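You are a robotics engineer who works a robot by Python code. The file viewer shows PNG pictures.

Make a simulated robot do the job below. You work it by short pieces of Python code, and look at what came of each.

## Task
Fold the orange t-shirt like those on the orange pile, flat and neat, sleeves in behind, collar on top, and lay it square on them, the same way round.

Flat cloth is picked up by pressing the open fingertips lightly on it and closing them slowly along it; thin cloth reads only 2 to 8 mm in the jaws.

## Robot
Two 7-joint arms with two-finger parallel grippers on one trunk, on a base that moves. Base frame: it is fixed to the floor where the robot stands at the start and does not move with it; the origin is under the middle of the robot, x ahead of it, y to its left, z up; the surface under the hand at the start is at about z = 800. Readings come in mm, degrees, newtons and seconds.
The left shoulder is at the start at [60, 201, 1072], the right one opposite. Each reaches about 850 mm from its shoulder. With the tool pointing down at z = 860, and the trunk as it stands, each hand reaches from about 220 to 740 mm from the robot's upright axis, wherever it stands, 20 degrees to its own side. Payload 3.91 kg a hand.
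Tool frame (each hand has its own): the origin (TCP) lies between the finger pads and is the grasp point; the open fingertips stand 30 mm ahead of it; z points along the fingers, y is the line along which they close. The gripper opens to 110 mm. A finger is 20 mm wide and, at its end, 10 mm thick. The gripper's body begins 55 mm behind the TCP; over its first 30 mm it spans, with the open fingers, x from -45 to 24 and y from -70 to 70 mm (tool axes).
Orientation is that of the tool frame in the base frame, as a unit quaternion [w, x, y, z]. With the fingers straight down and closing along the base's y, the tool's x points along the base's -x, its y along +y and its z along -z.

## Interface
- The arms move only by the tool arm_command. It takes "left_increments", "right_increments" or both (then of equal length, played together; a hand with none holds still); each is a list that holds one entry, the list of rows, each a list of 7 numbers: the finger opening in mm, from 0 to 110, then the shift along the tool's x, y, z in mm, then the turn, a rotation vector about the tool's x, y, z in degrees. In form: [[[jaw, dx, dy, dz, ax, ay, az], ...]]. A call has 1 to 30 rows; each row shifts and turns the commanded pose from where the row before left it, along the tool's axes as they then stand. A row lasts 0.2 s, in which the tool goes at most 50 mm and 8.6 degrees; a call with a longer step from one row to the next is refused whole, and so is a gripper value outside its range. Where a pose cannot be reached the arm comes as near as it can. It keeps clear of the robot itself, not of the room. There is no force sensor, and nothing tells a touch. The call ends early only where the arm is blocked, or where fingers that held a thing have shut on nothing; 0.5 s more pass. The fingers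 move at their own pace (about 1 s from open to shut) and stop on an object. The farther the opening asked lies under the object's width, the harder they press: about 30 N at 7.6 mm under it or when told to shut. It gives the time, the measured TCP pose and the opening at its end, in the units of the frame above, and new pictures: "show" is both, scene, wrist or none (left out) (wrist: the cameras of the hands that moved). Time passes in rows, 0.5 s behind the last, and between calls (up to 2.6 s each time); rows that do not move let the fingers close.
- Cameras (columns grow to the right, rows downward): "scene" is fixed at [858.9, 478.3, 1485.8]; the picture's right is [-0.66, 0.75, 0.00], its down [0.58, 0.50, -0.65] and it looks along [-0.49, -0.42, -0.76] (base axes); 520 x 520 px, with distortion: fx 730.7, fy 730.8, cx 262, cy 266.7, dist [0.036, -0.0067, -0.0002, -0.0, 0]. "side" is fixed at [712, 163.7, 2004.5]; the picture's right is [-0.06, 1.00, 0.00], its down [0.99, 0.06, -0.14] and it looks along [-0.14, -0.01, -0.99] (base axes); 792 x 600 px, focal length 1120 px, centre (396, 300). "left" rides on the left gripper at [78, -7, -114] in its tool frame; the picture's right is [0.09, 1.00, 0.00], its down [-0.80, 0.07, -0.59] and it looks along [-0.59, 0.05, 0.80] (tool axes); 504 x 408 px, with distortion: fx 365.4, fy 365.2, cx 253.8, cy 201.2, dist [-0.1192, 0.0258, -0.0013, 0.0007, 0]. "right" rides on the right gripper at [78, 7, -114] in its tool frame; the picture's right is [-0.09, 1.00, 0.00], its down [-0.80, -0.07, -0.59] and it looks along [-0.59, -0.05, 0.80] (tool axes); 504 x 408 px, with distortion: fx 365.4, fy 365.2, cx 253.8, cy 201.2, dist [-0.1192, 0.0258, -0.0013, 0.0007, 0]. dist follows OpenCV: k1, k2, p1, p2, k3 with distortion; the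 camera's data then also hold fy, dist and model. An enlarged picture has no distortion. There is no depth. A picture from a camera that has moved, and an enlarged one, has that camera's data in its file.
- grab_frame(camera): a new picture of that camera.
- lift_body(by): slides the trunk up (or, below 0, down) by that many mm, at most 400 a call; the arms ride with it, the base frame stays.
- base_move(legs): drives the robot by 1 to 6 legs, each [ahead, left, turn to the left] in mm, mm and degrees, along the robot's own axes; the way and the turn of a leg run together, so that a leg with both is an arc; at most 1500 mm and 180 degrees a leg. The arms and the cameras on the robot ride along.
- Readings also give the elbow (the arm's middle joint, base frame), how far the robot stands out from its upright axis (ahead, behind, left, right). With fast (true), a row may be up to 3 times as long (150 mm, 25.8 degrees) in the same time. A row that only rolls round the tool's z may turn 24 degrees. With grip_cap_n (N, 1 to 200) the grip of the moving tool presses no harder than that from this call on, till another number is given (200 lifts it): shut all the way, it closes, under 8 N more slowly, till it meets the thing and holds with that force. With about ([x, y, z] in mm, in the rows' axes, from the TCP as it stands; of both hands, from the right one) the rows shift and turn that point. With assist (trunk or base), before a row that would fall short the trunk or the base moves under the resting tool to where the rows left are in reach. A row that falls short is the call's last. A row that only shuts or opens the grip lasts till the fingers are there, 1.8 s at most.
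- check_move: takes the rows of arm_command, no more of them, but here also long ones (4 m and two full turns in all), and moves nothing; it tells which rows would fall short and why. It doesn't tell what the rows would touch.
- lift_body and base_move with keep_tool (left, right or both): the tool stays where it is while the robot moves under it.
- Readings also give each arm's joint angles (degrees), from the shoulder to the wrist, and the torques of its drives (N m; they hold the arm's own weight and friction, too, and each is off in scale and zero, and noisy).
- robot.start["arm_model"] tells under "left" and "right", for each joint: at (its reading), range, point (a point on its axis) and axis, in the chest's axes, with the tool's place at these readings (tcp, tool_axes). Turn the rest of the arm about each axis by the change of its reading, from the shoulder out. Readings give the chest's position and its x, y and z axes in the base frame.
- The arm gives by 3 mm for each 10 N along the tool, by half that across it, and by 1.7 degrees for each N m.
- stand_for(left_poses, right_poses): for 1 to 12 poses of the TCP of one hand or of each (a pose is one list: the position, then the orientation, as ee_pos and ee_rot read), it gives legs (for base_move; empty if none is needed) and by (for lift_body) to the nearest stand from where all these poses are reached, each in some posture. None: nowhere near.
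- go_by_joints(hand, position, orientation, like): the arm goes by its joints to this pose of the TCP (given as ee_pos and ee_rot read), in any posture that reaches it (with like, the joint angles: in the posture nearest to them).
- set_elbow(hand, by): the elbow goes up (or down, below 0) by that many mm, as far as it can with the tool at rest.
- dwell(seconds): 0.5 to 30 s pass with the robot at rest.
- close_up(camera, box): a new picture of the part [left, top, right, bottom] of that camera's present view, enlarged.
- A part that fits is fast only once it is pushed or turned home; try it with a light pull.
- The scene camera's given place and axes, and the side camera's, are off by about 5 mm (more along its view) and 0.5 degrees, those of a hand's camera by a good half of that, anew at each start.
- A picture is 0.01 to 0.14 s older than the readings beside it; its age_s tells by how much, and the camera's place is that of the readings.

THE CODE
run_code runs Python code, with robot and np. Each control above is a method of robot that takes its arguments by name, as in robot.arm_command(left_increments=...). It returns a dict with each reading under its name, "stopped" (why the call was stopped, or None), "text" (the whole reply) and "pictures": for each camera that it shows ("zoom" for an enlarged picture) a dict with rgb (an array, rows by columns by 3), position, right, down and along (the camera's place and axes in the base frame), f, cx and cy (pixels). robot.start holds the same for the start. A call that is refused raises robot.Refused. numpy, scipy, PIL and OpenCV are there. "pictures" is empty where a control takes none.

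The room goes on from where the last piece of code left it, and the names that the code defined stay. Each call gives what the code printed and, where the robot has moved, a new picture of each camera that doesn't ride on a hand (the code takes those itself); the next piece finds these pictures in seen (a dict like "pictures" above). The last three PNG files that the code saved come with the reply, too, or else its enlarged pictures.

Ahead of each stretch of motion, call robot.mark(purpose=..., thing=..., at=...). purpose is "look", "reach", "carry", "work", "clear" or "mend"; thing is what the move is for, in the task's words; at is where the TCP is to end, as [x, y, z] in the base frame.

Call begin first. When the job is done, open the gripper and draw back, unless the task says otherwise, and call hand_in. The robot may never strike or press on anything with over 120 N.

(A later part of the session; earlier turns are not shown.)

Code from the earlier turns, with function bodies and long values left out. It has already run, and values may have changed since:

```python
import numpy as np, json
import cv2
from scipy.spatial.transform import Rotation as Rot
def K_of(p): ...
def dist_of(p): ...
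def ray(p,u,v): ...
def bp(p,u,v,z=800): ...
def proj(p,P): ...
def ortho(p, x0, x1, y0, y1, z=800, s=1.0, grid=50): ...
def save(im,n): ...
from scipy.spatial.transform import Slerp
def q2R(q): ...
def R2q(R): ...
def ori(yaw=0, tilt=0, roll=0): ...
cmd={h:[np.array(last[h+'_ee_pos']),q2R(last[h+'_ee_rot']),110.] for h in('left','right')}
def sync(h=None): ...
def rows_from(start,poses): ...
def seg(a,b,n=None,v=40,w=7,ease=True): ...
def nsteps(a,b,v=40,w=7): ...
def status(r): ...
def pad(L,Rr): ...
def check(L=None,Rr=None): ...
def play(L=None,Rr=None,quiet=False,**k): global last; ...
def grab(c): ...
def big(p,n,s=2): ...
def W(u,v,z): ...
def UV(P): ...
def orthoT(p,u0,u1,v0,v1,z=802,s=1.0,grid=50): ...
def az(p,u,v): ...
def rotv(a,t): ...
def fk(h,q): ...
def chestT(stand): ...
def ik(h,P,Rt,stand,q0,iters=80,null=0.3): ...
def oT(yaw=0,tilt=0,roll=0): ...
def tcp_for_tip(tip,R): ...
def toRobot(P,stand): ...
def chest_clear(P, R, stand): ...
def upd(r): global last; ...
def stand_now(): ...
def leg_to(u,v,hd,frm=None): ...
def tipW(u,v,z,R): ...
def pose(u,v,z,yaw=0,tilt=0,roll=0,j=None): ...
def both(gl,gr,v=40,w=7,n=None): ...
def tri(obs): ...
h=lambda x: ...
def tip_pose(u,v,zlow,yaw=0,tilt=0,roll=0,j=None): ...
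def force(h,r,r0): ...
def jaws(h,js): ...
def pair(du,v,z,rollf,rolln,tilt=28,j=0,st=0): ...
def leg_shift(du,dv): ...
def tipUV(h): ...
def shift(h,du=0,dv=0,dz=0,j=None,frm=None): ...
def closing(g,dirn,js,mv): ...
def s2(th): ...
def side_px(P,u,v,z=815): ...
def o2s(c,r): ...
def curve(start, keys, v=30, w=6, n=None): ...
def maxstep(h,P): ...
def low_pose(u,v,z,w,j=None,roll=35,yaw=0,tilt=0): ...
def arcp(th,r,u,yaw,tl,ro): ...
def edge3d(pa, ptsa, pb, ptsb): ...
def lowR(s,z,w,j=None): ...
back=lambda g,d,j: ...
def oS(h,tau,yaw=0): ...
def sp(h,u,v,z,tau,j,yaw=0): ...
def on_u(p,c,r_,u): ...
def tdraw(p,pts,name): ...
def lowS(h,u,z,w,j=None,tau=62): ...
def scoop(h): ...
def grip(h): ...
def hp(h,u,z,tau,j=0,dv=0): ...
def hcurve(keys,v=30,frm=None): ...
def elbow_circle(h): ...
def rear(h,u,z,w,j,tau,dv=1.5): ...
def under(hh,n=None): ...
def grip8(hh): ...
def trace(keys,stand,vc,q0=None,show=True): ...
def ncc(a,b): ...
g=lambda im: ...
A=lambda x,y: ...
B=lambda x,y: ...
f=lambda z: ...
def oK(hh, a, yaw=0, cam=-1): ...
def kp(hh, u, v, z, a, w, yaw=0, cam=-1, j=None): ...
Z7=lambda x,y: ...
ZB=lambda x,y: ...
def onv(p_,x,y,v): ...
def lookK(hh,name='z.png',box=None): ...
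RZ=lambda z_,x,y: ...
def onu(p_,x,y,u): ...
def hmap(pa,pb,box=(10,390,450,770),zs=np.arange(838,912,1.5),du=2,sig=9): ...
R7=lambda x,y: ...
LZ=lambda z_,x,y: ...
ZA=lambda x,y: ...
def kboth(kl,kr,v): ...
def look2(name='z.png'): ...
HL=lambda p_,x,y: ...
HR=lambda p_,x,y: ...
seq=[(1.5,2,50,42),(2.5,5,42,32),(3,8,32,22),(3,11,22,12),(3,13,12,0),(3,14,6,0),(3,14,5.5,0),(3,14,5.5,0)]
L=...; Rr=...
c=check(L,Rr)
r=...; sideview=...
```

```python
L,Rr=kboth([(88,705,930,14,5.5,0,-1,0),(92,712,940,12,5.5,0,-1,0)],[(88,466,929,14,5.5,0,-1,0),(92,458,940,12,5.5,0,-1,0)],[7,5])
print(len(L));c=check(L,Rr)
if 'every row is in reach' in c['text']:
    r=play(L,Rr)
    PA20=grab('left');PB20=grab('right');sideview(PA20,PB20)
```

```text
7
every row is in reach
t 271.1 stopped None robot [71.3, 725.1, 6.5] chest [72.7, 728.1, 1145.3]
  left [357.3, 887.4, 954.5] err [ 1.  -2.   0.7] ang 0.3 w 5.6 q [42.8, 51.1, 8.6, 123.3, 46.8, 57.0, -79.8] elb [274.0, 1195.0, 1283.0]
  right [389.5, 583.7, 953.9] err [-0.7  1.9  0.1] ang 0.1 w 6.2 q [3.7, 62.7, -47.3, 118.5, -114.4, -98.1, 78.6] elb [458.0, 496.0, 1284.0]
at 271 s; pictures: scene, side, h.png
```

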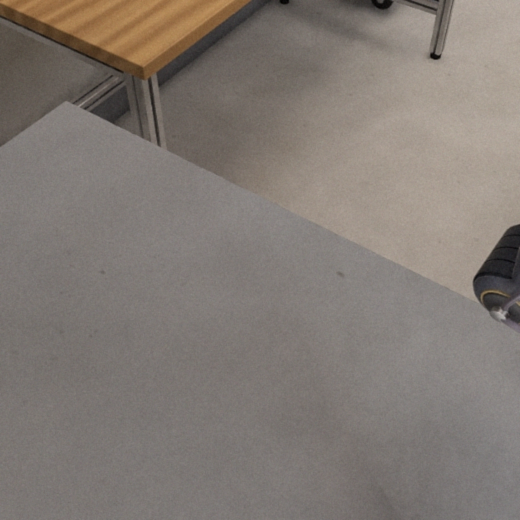

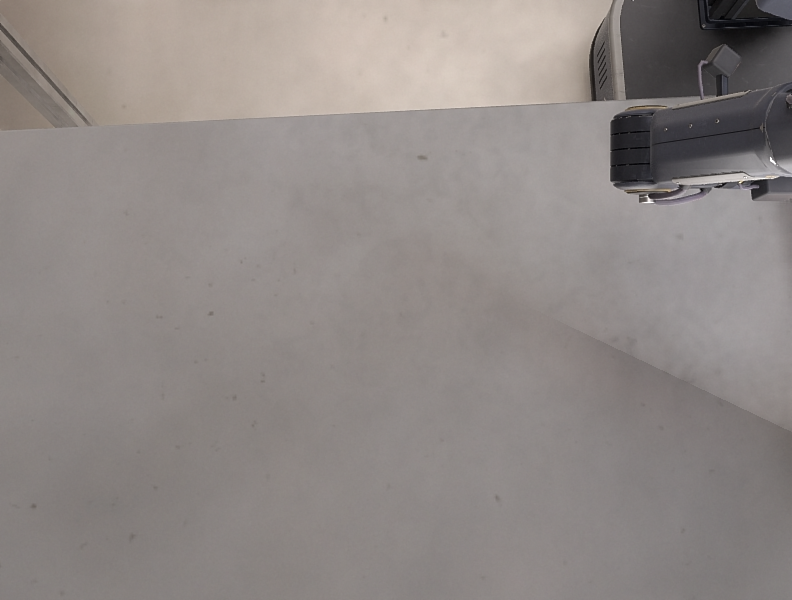

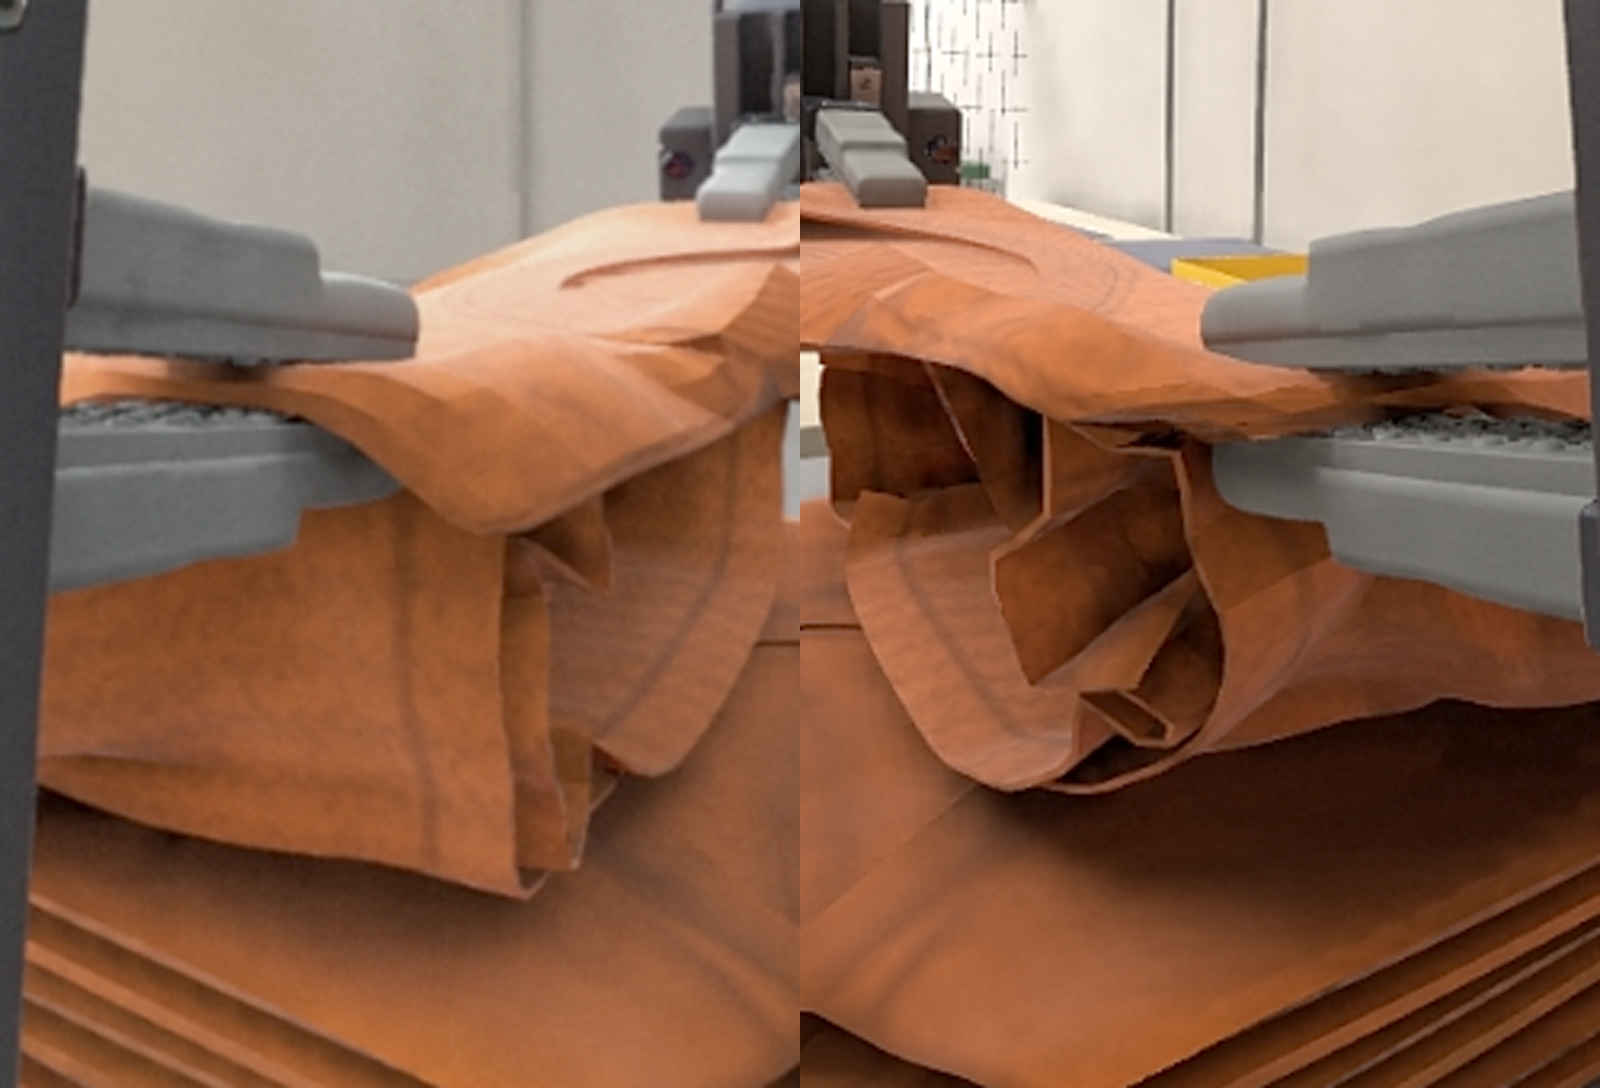

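```python
SL=lambda p_,x,y:(p_,130+y/3.2,(799-x)/3.2);SR=lambda p_,x,y:(p_,34+(1087-y)/3.2,(x-800)/3.2)
print('L crease',tri([SL(PA20,520,897),SR(PB20,838,522)]))
print('L inner fold',tri([SL(PA20,572,868),SR(PB20,862,492)]))
for u_ in(62,68,74):
    print('u',u_)
    print(' left edge',[onu(*SL(PA20,x,y),u_)[1:].tolist() for x,y in[(503,540),(500,700),(520,897),(590,820),(655,775),(750,660),(785,520)]])
    print(' right edge',[onu(*SR(PB20,x,y),u_)[1:].tolist() for x,y in[(1180,455),(1222,650),(1185,750),(1100,792),(1005,790),(940,755),(848,580)]])
print('pile collar etc. L corner',)
zz_=robot.close_up(camera='right',box=[60,0,280,170])['pictures']['zoom'];zy_=robot.close_up(camera='left',box=[230,0,450,170])['pictures']['zoom']
im=np.hstack([np.rot90(cv2.resize(zy_['rgb'],None,fx=2.2,fy=2.2,interpolation=cv2.INTER_CUBIC),-1),np.rot90(cv2.resize(zz_['rgb'],None,fx=2.2,fy=2.2,interpolation=cv2.INTER_CUBIC),1)]);save((255*(im/255.)**.65).astype(np.uint8),'z.png')
```

```text
L crease (array([ 68.2, 685. , 860.6]), [2.4, 2.4])
L inner fold (array([ 68.1, 679.3, 868. ]), [4.8, 4.8])
u 62
 left edge [[720.6, 936.3], [720.3, 915.3], [709.6, 880.1], [676.8, 874.1], [632.3, 859.4], [525.4, 839.4], [478.6, 865.7]]
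 right edge [[427.9, 949.7], [418.1, 932.3], [426.9, 916.7], [453.6, 896.9], [499.4, 872.0], [547.1, 854.0], [647.2, 855.6]]
u 68
 left edge [[704.2, 930.2], [703.9, 906.5], [691.9, 866.8], [654.9, 860.1], [604.6, 843.4], [484.1, 820.9], [431.3, 850.5]]
 right edge [[441.2, 945.4], [430.2, 925.9], [440.1, 908.3], [470.2, 885.9], [521.8, 857.9], [575.4, 837.6], [688.2, 839.5]]
u 74
 left edge [[687.9, 924.0], [687.5, 897.6], [674.2, 853.4], [633.0, 846.0], [577.0, 827.4], [442.8, 802.4], [384.1, 835.4]]
 right edge [[454.6, 941.1], [442.3, 919.4], [453.4, 899.8], [486.8, 875.0], [544.1, 843.8], [603.8, 821.2], [729.2, 823.3]]
pile collar etc. L corner
at 271 s; pictures: z.png
```

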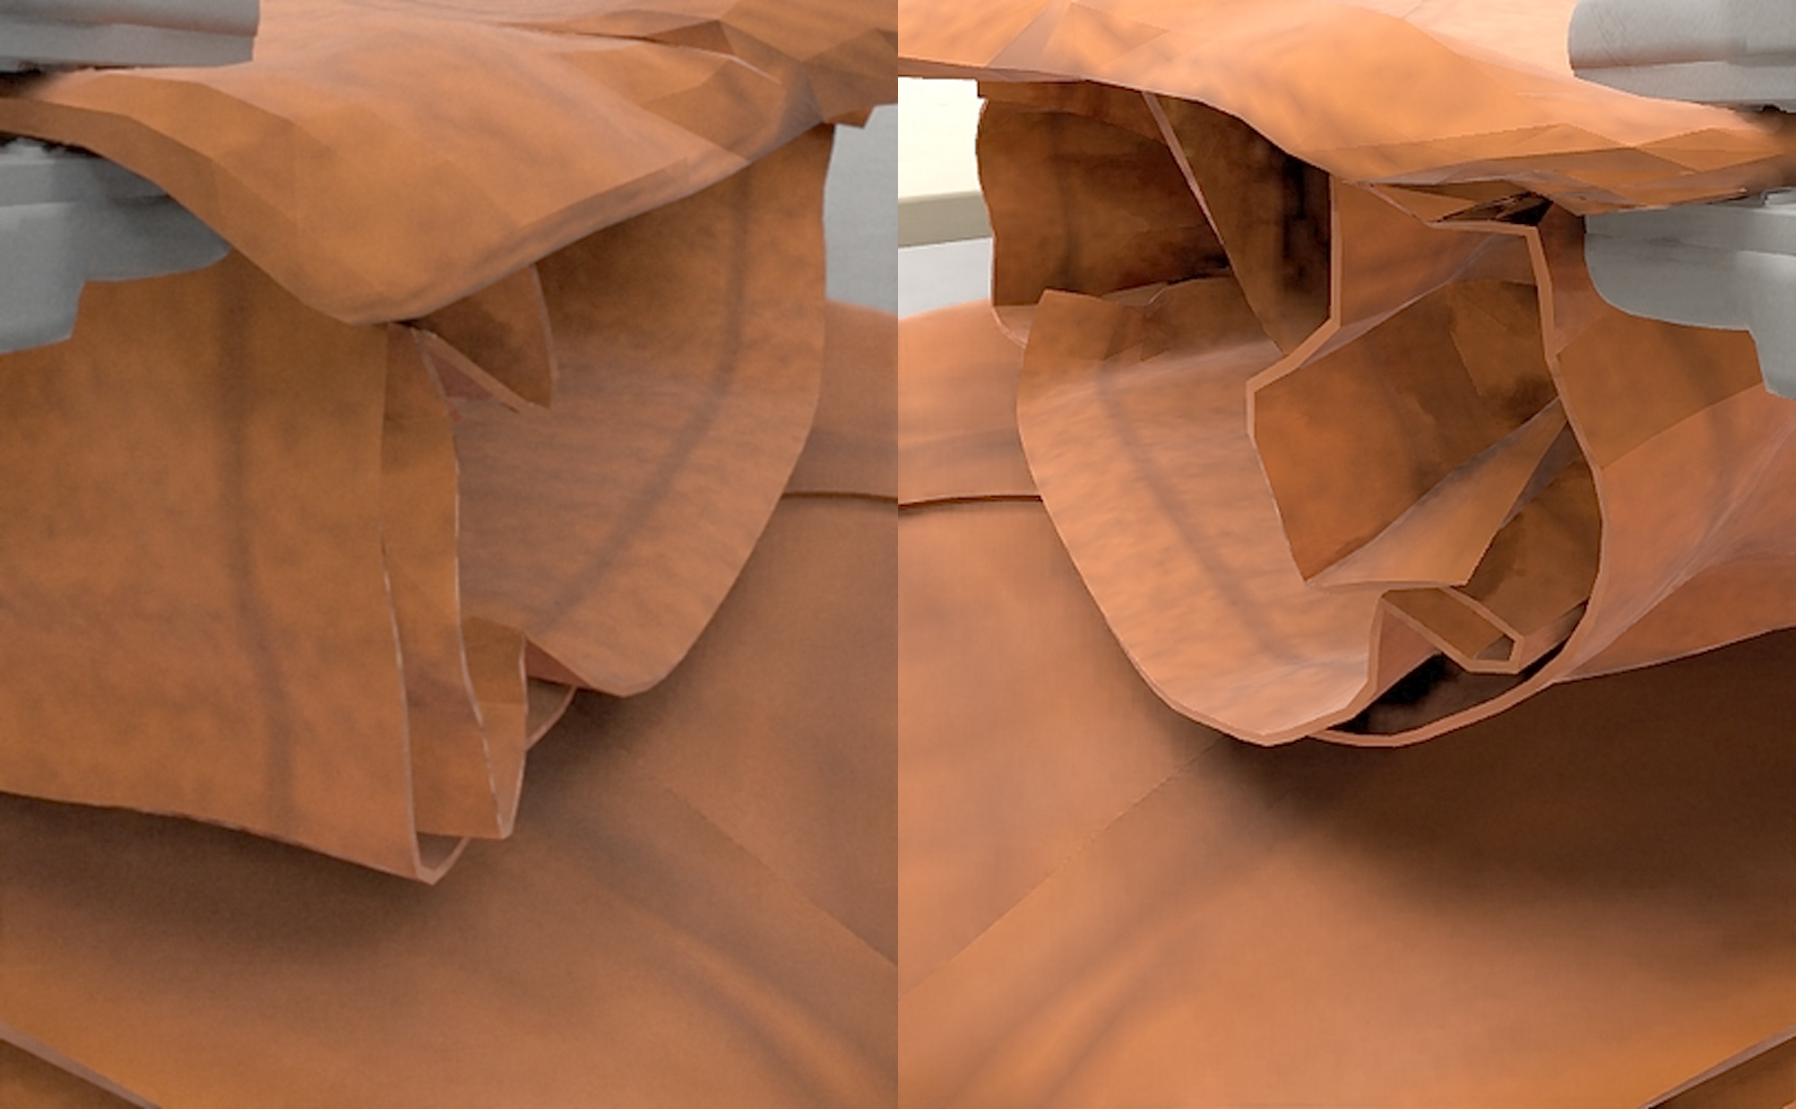

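```python
f_=lambda u,v,z,a:(u,v,z,a,5.5,0,-1,0)
L,Rr=kboth([f_(89,708,922,13),f_(87,705,903,15),f_(85,693,885,18),f_(85,680,873,20)],[f_(89,462,922,13),f_(87,465,903,15),f_(85,477,885,18),f_(85,490,873,20)],[8,8,8,6])
print(len(L));c=check(L,Rr)
if 'every row is in reach' in c['text']:
    r=play(L,Rr)
    PA21=grab('left');PB21=grab('right');sideview(PA21,PB21)
```

```text
12
every row is in reach
t 273.9 stopped None robot [71.3, 725.1, 6.5] chest [72.7, 728.1, 1143.9]
  left [354.4, 853.8, 891.1] err [ 1.3 -0.8  0.6] ang 0.4 w 5.6 q [40.3, 60.6, 9.3, 123.3, 52.6, 41.6, -87.5] elb [306.0, 1193.0, 1235.0]
  right [379.1, 614.7, 890.6] err [-0.4 -0.3  0.1] ang 0.1 w 6.2 q [2.1, 70.1, -42.8, 120.0, -104.5, -87.2, 73.9] elb [474.0, 519.0, 1248.0]
at 274 s; pictures: scene, side, h.png
```

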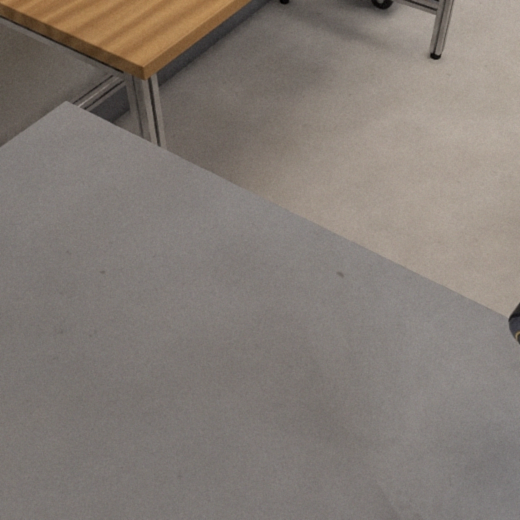

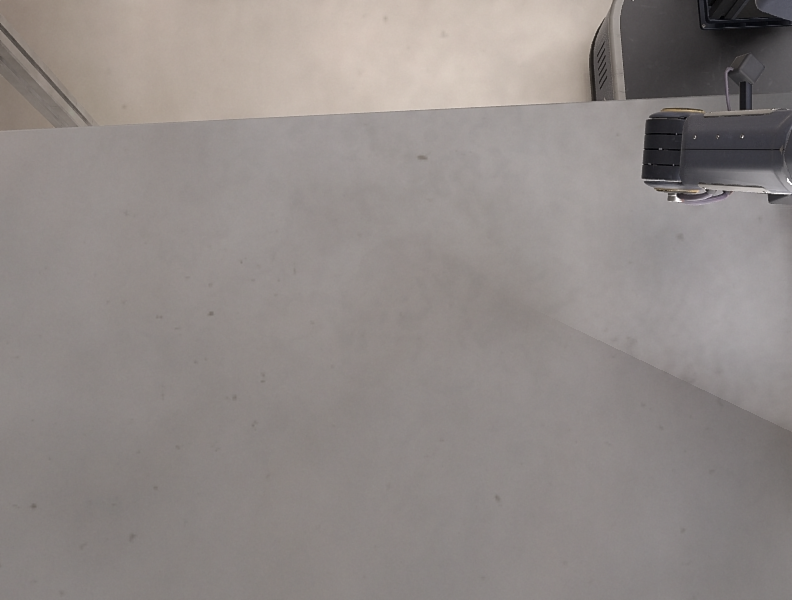

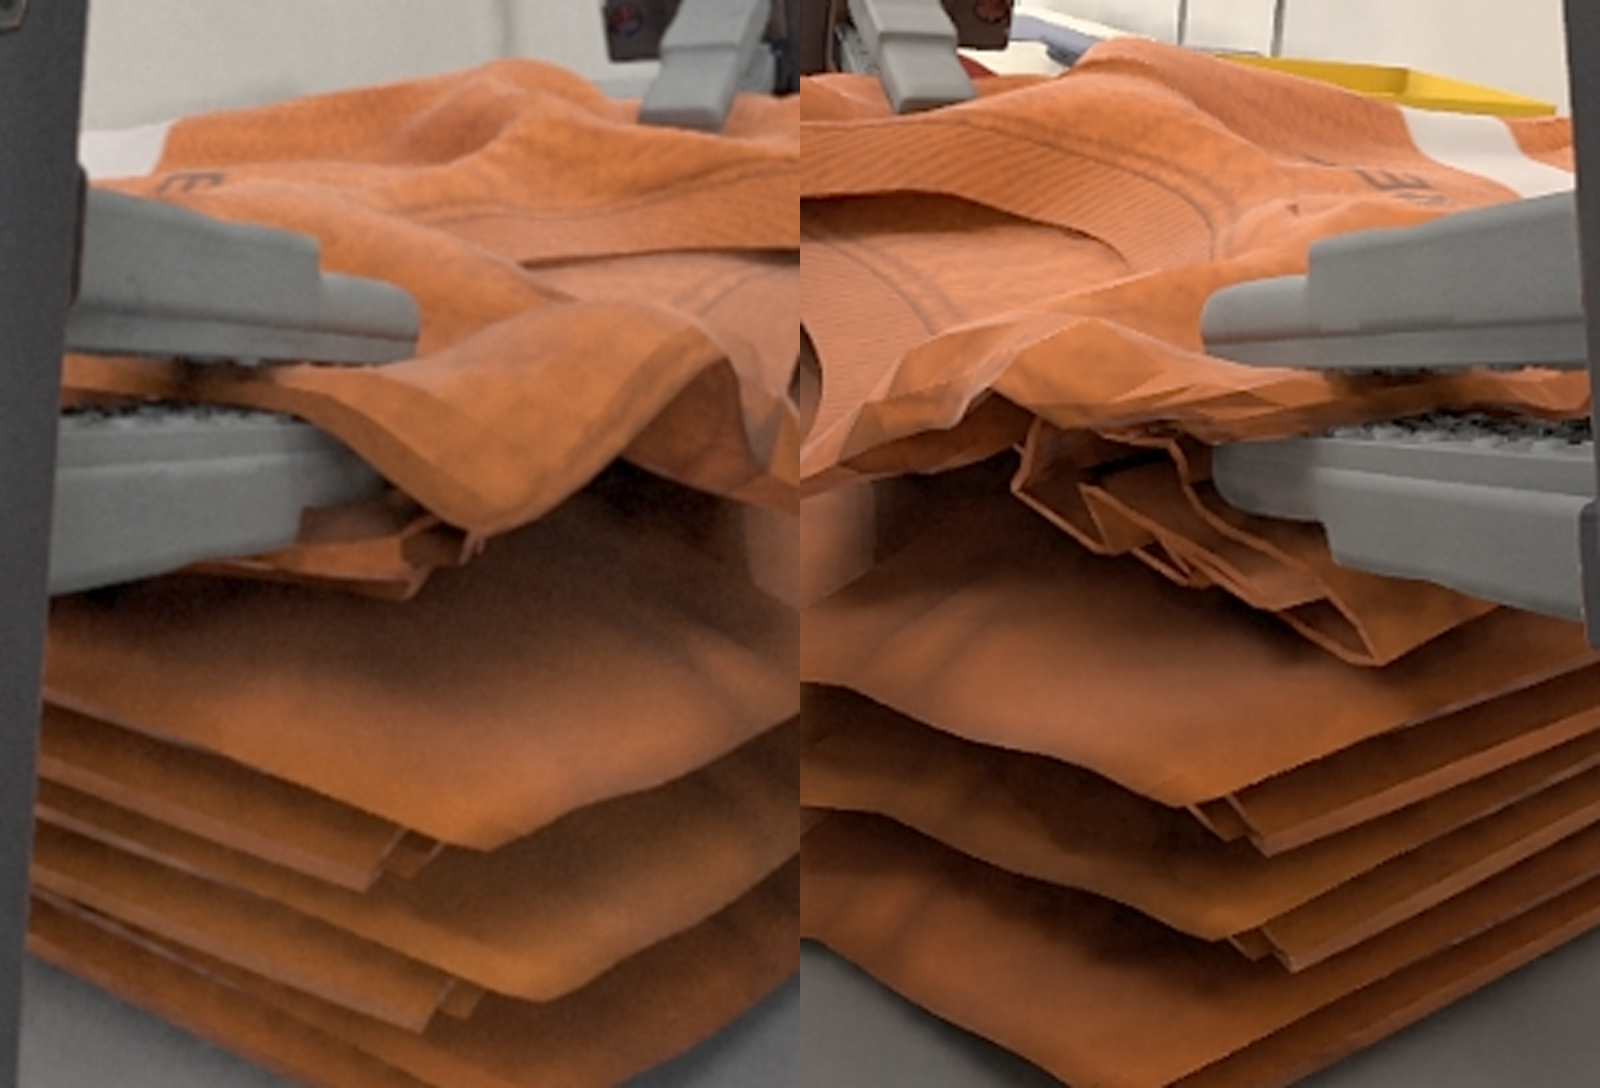

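```python
for z_ in(855,860,865): print(z_,'L fold',UV(bp(*SL(PA21,410,598),z_)).round(1),UV(bp(*SL(PA21,190,572),z_)).round(1),'R fold',UV(bp(*SR(PB21,1380,665),z_)).round(1),UV(bp(*SR(PB21,1495,607),z_)).round(1))
print('pile',UV(bp(*SL(PA21,495,850),853)).round(1),UV(bp(*SR(PB21,1180,806),853.2)).round(1))
print('L shoulder corner',tri([SL(PA20,495,532),SL(PA21,485,538)]),[onu(*SL(PA21,485,538),u_) for u_ in(45,50,55)])
print('R shoulder corner',[onu(*SR(PB21,1060,428),u_) for u_ in(45,50,55)],[onu(*SR(PB21,1180,445),u_) for u_ in(62,66,70)])
print('R hem lobe',[onu(*SR(PB21,1172,452),u_) for u_ in(66,70,74)])
zl22,zr22=look2()
```

```text
855 L fold [ 71.9 682.7 855. ] [105.2 687.4 855. ] R fold [ 83.7 458.8 855. ] [106.7 464.4 855. ]
860 L fold [ 68.  690.6 860. ] [ 99.2 695.  860. ] R fold [ 79.  452.7 860. ] [100.5 457.9 860. ]
865 L fold [ 64.  698.5 865. ] [ 93.2 702.6 865. ] R fold [ 74.2 446.5 865. ] [ 94.3 451.4 865. ]
pile [ 44.6 722.3 853. ] [ 51.6 447.4 853.2]
L shoulder corner (array([ -55.3, 1000.2, 1039.6]), [12.7, 12.7]) [array([ 45. , 721.3, 887.1]), array([ 50. , 709. , 880.4]), array([ 55. , 696.8, 873.7])]
R shoulder corner [array([ 45. , 466.2, 888.6]), array([ 50. , 480.3, 882.4]), array([ 55. , 494.4, 876.2])] [array([ 62. , 473.9, 881.4]), array([ 66. , 482.2, 877.5]), array([ 70. , 490.5, 873.5])]
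R hem lobe [array([ 66. , 484.3, 875.6]), array([ 70. , 492.8, 871.6]), array([ 74. , 501.3, 867.5])]
at 274 s; pictures: z.png
```

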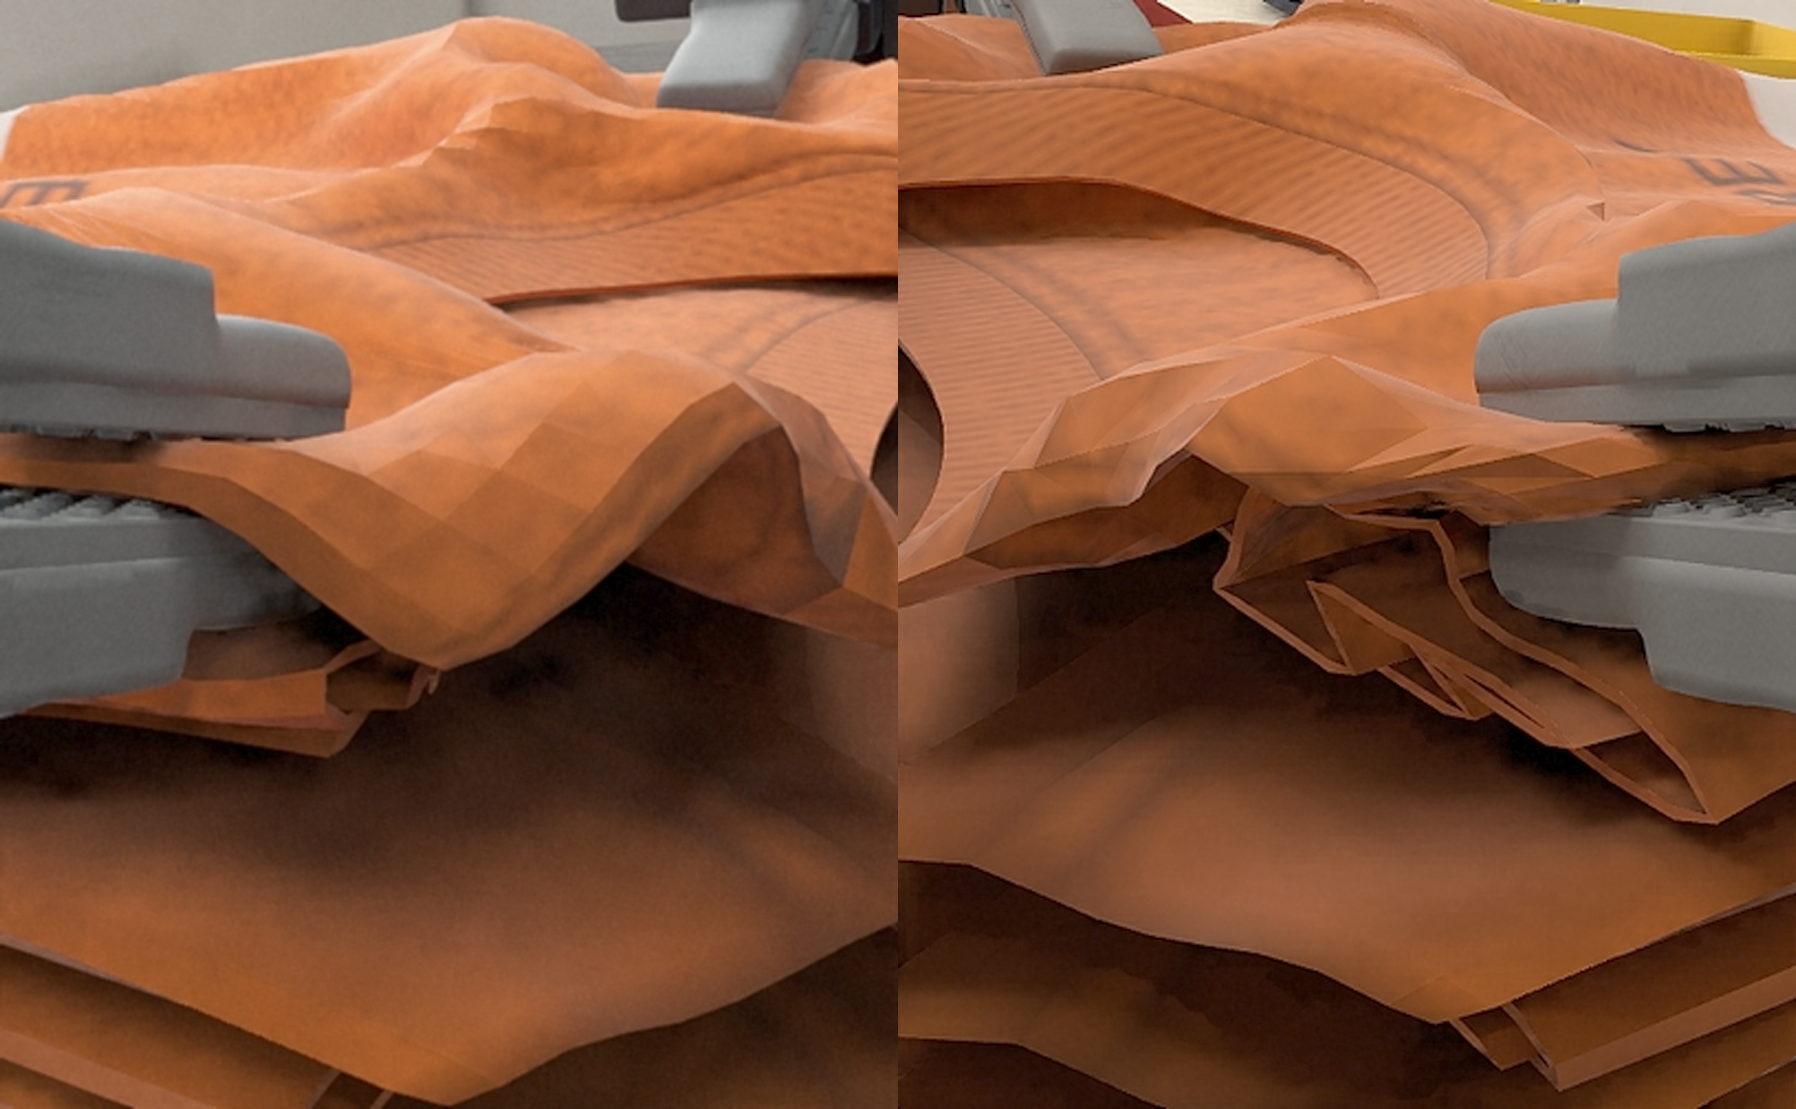

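```python
L,Rr=kboth([f_(84,692,878,19),f_(83,710,877,16)],[f_(85,479,879,19),f_(87,461,877,16)],[6,5])
print(len(L));c=check(L,Rr)
if 'every row is in reach' in c['text']:
    r=play(L,Rr)
    PA23=grab('left');PB23=grab('right');sideview(PA23,PB23)
```

```text
7
every row is in reach
t 275.7 stopped None robot [71.3, 725.1, 6.5] chest [72.7, 728.0, 1144.1]
  left [348.3, 883.5, 893.2] err [ 0.6 -1.9  0.5] ang 0.3 w 5.6 q [43.2, 59.7, 6.0, 120.2, 46.9, 50.0, -85.6] elb [293.0, 1202.0, 1236.0]
  right [384.5, 586.1, 892.8] err [-0.3  0.9  0.1] ang 0.3 w 6.2 q [6.7, 70.9, -44.4, 115.2, -109.5, -92.6, 74.6] elb [476.0, 496.0, 1235.0]
at 276 s; pictures: scene, side, h.png
```

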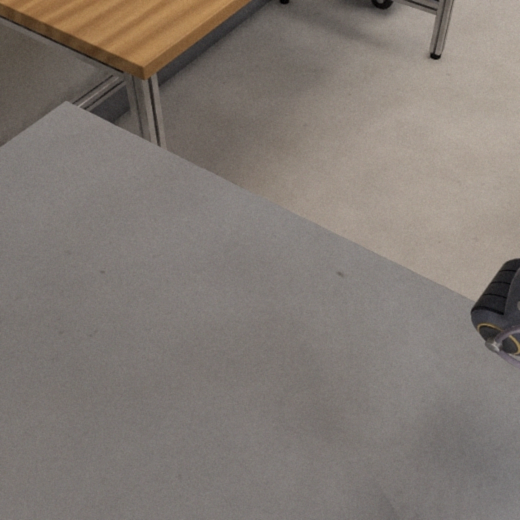

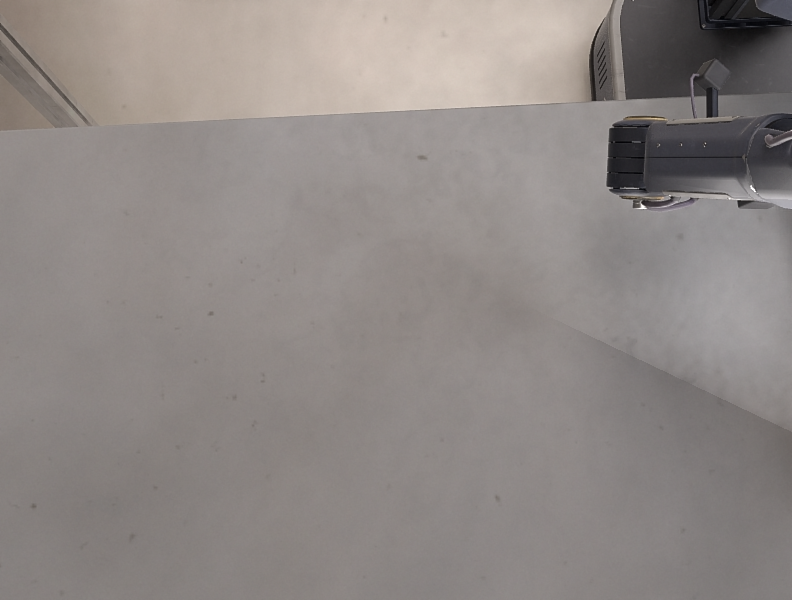

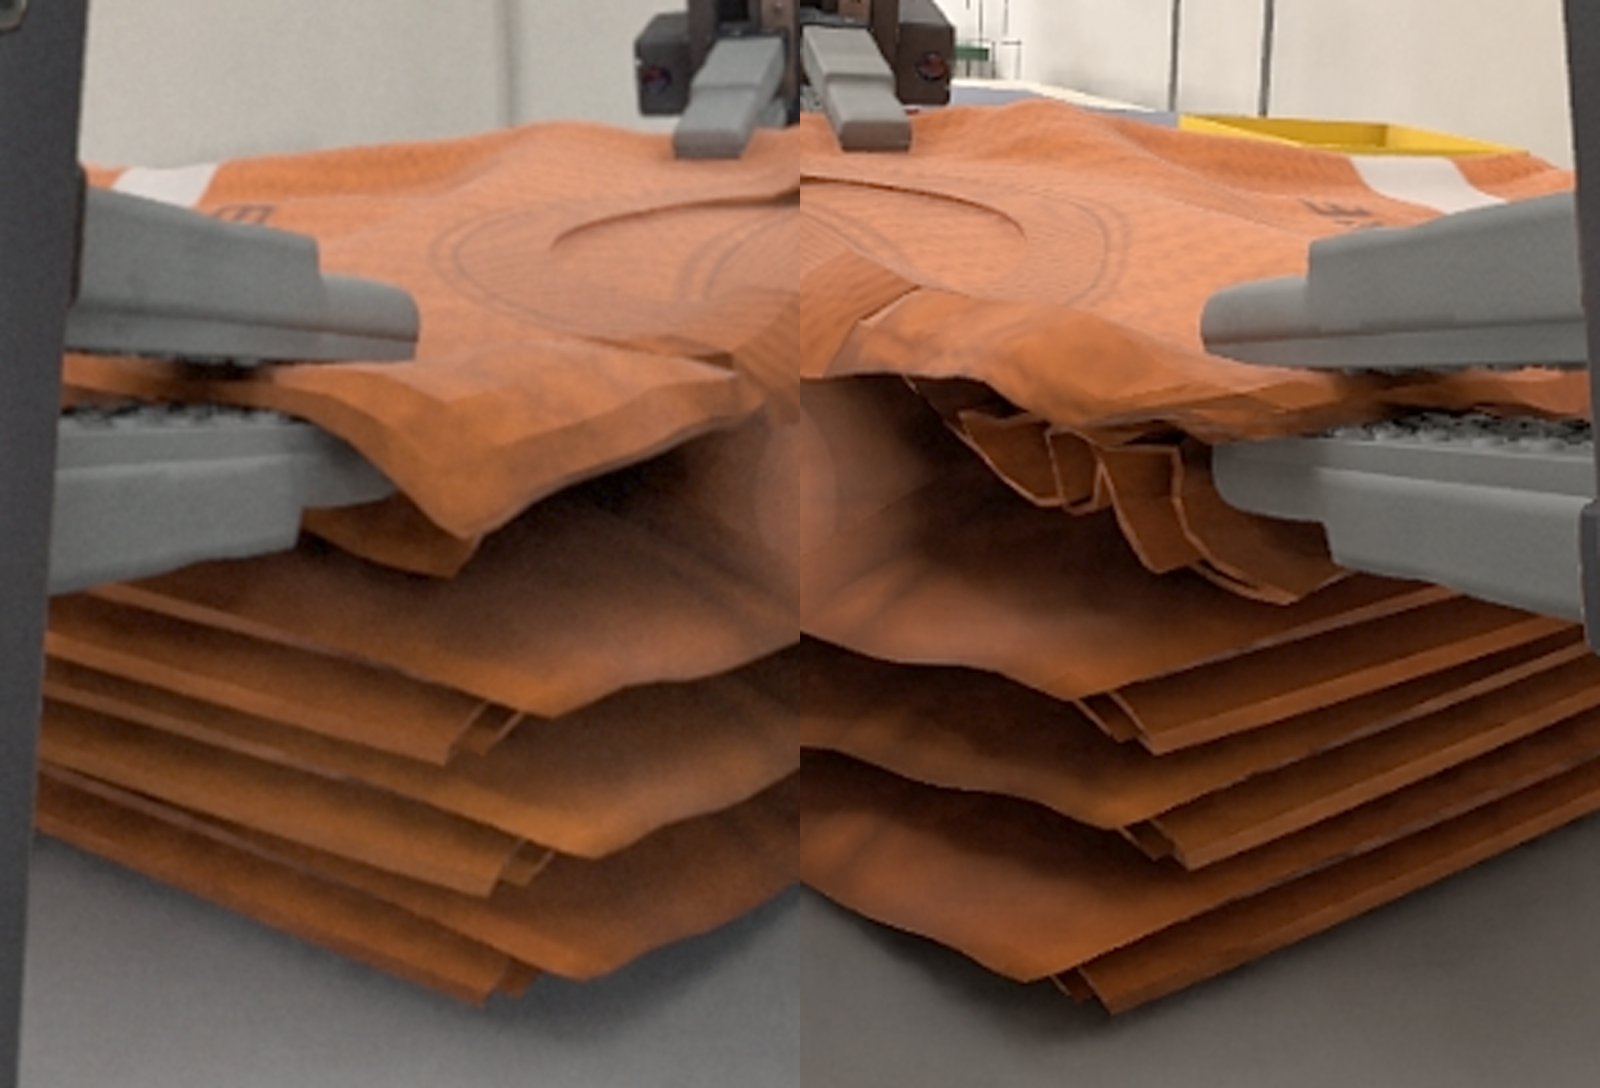

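```python
for z_ in(858,864): print(z_,'L fold',UV(bp(*SL(PA23,455,577),z_)).round(1),'R fold',UV(bp(*SR(PB23,1285,603),z_)).round(1))
robot.mark(purpose='clear',thing='edges of the orange t-shirt',at=[float(x) for x in W(83,790,910)])
seq=[(0,-2,5.5,16),(0,-3,12,26),(0,-3,22,30),(2,-3,30,30),(7,-2,30,30),(14,0,30,30),(22,2,30,30),(31,5,30,30),(41,8,30,30),(50,11,30,30)]
L=[kp('left',83,709+d,877+dz,16+d*.1,w,j=j) for d,dz,w,j in seq];Rr=[kp('right',87,462-d,877+dz,16+d*.1,w,j=j) for d,dz,w,j in seq]
print(maxstep('left',L));c=check(L,Rr)
if 'every row is in reach' in c['text']:
    r=play(L,Rr,grip_cap_n=200)
    PA24=grab('left');PB24=grab('right');sideview(PA24,PB24)
```

```text
858 L fold [ 66.3 701.1 858. ] R fold [ 82.  449.8 858. ]
864 L fold [ 61.3 712.7 864. ] R fold [ 76.  439.8 864. ]
(np.float64(10.1), np.float64(1.0))
every row is in reach
t 278.6 stopped None robot [71.3, 725.1, 6.5] chest [72.6, 728.1, 1144.1]
  left [344.0, 928.0, 918.0] err [ 1.1 -0.2  0.6] ang 0.2 w 29.6 q [43.2, 49.6, 2.5, 121.3, 42.2, 54.2, -80.3] elb [268.0, 1194.0, 1290.0]
  right [389.1, 542.0, 917.8] err [-0.5 -0.3  0.4] ang 0.1 w 30.3 q [6.8, 64.4, -51.0, 115.1, -115.4, -93.3, 77.2] elb [462.0, 484.0, 1269.0]
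at 279 s; pictures: scene, side, h.png
```

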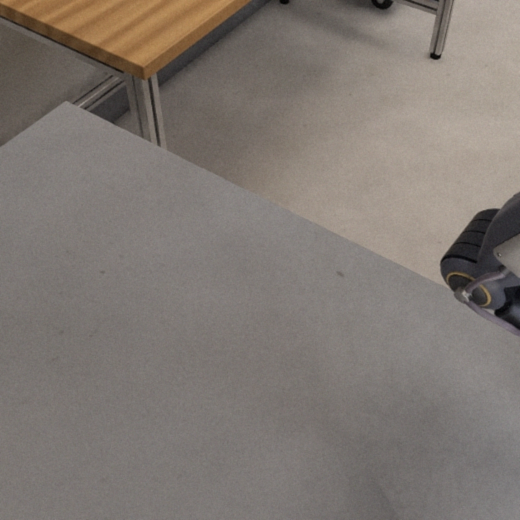

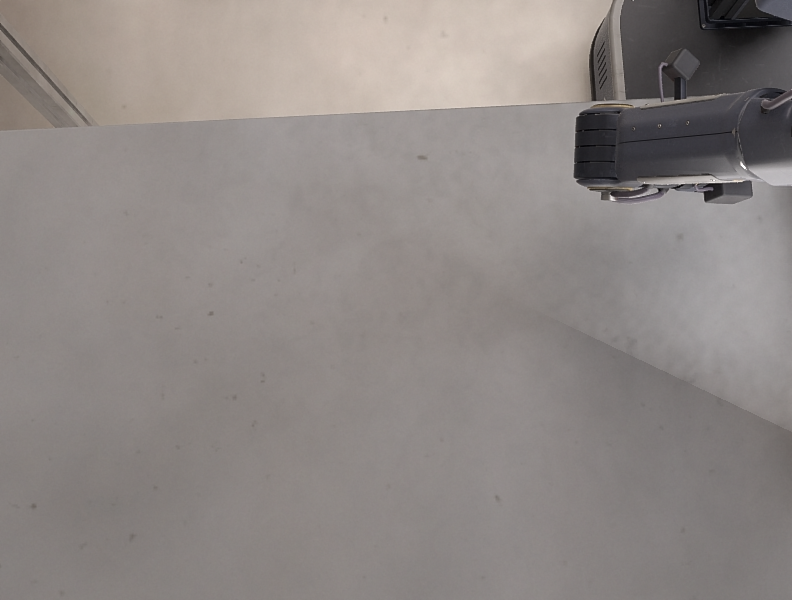

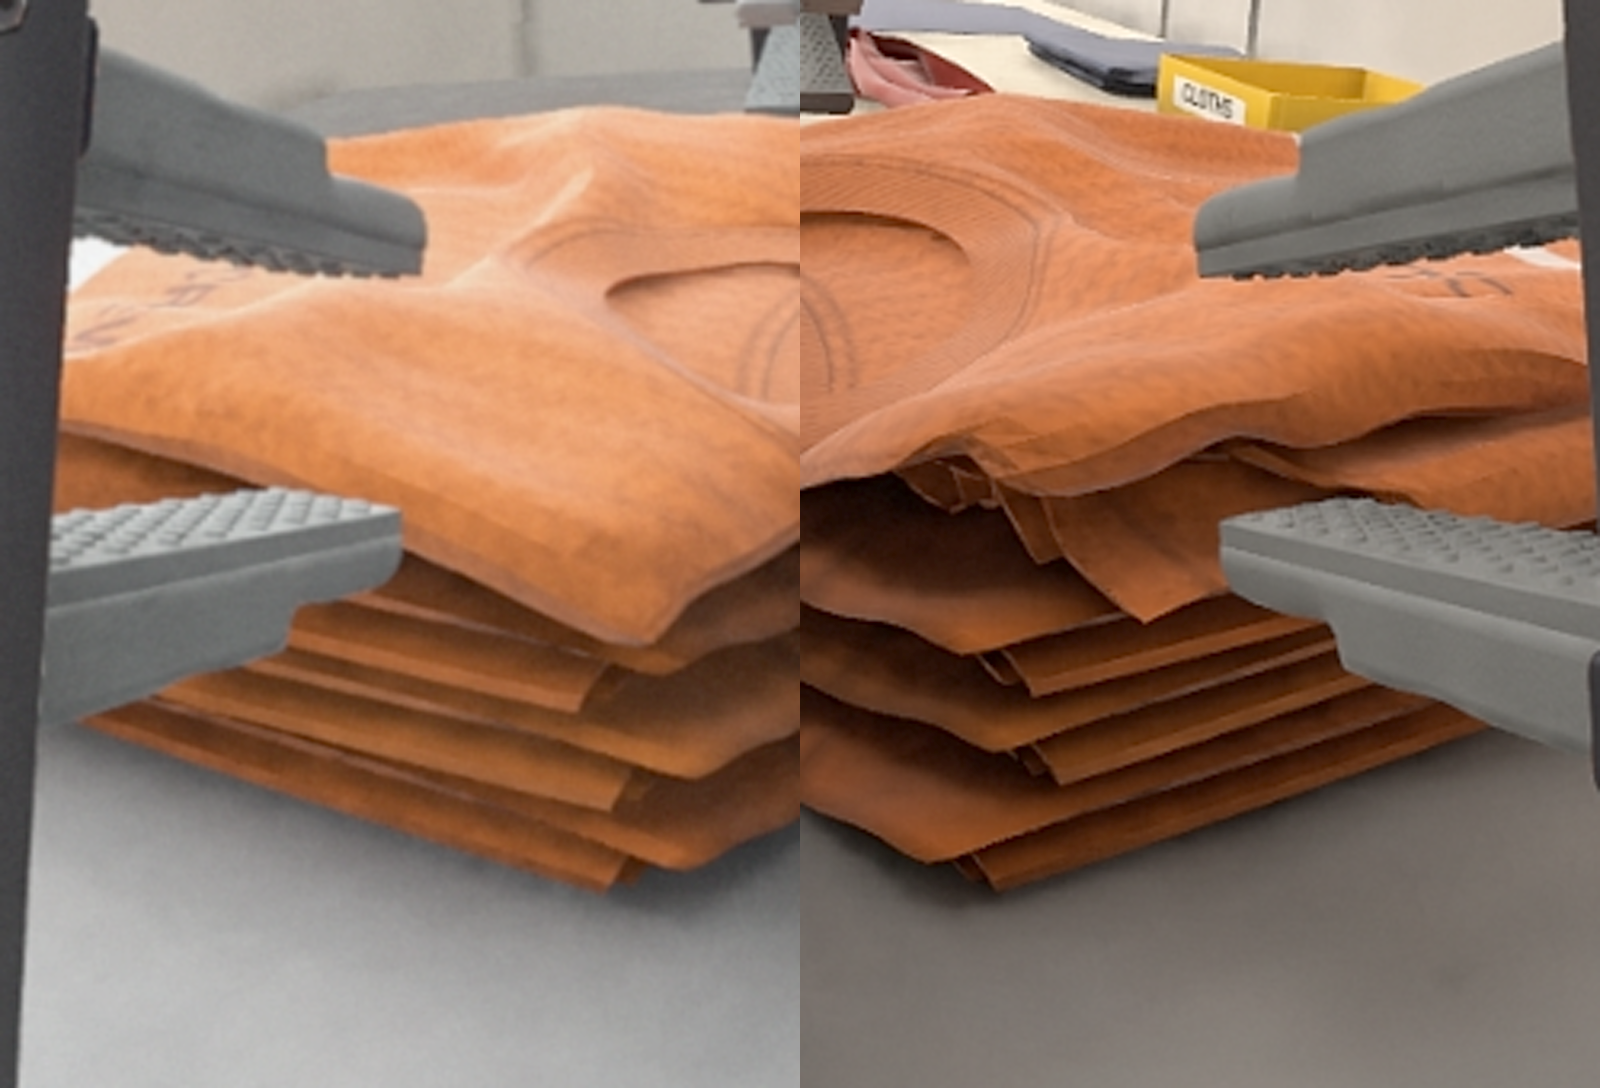

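```python
robot.mark(purpose='mend',thing='ruck in the top of the orange t-shirt',at=[float(x) for x in W(190,587,1130)])
P={}
for hh,sg in(('left',1),('right',-1)):
    gk=sp(hh,190,588+sg*135,1100,-3,110)
    Rm=Slerp([0,1],Rot.from_matrix([cmd[hh][1],gk[1]]))(0.3).as_matrix()
    P[hh]=curve(cmd[hh],[(W(110,588+sg*200,1000),Rm,70),gk],v=[22,28],w=7,n=len(P['left']) if P else None)
print(len(P['left']),maxstep('left',P['left']),maxstep('right',P['right']));c=check(P['left'],P['right'])
if 'every row is in reach' in c['text']:
    r=play(P['left'],P['right'])
    PA25=grab('left');PB25=grab('right')
    save(np.vstack([cv2.resize(PA25['rgb'],None,fx=2,fy=2)[:520],cv2.resize(PB25['rgb'],None,fx=2,fy=2)[:520]]),'h.png')
    save(np.hstack([orthoT(PA25,-30,420,400,780,z=868,s=1.8),orthoT(PB25,-30,420,400,780,z=868,s=1.8)]),'o.png')
```

```text
18 (np.float64(15.9), np.float64(6.8)) (np.float64(15.6), np.float64(6.8))
every row is in reach
t 282.7 stopped None robot [71.3, 725.1, 6.5] chest [72.3, 728.4, 1144.4]
  left [457.8, 883.7, 1130.9] err [0.7 0.  0.9] ang 0.4 w 109.6 q [-12.7, 20.7, 13.0, 102.2, -22.5, 70.6, -54.4] elb [215.0, 1030.0, 1451.0]
  right [486.1, 616.0, 1130.9] err [-0.6  0.7  0.9] ang 0.1 w 110.0 q [-72.9, 51.1, -90.0, 103.9, -147.8, -75.3, 66.5] elb [211.0, 705.0, 1430.0]
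at 283 s; pictures: scene, side, h.png, o.png
```

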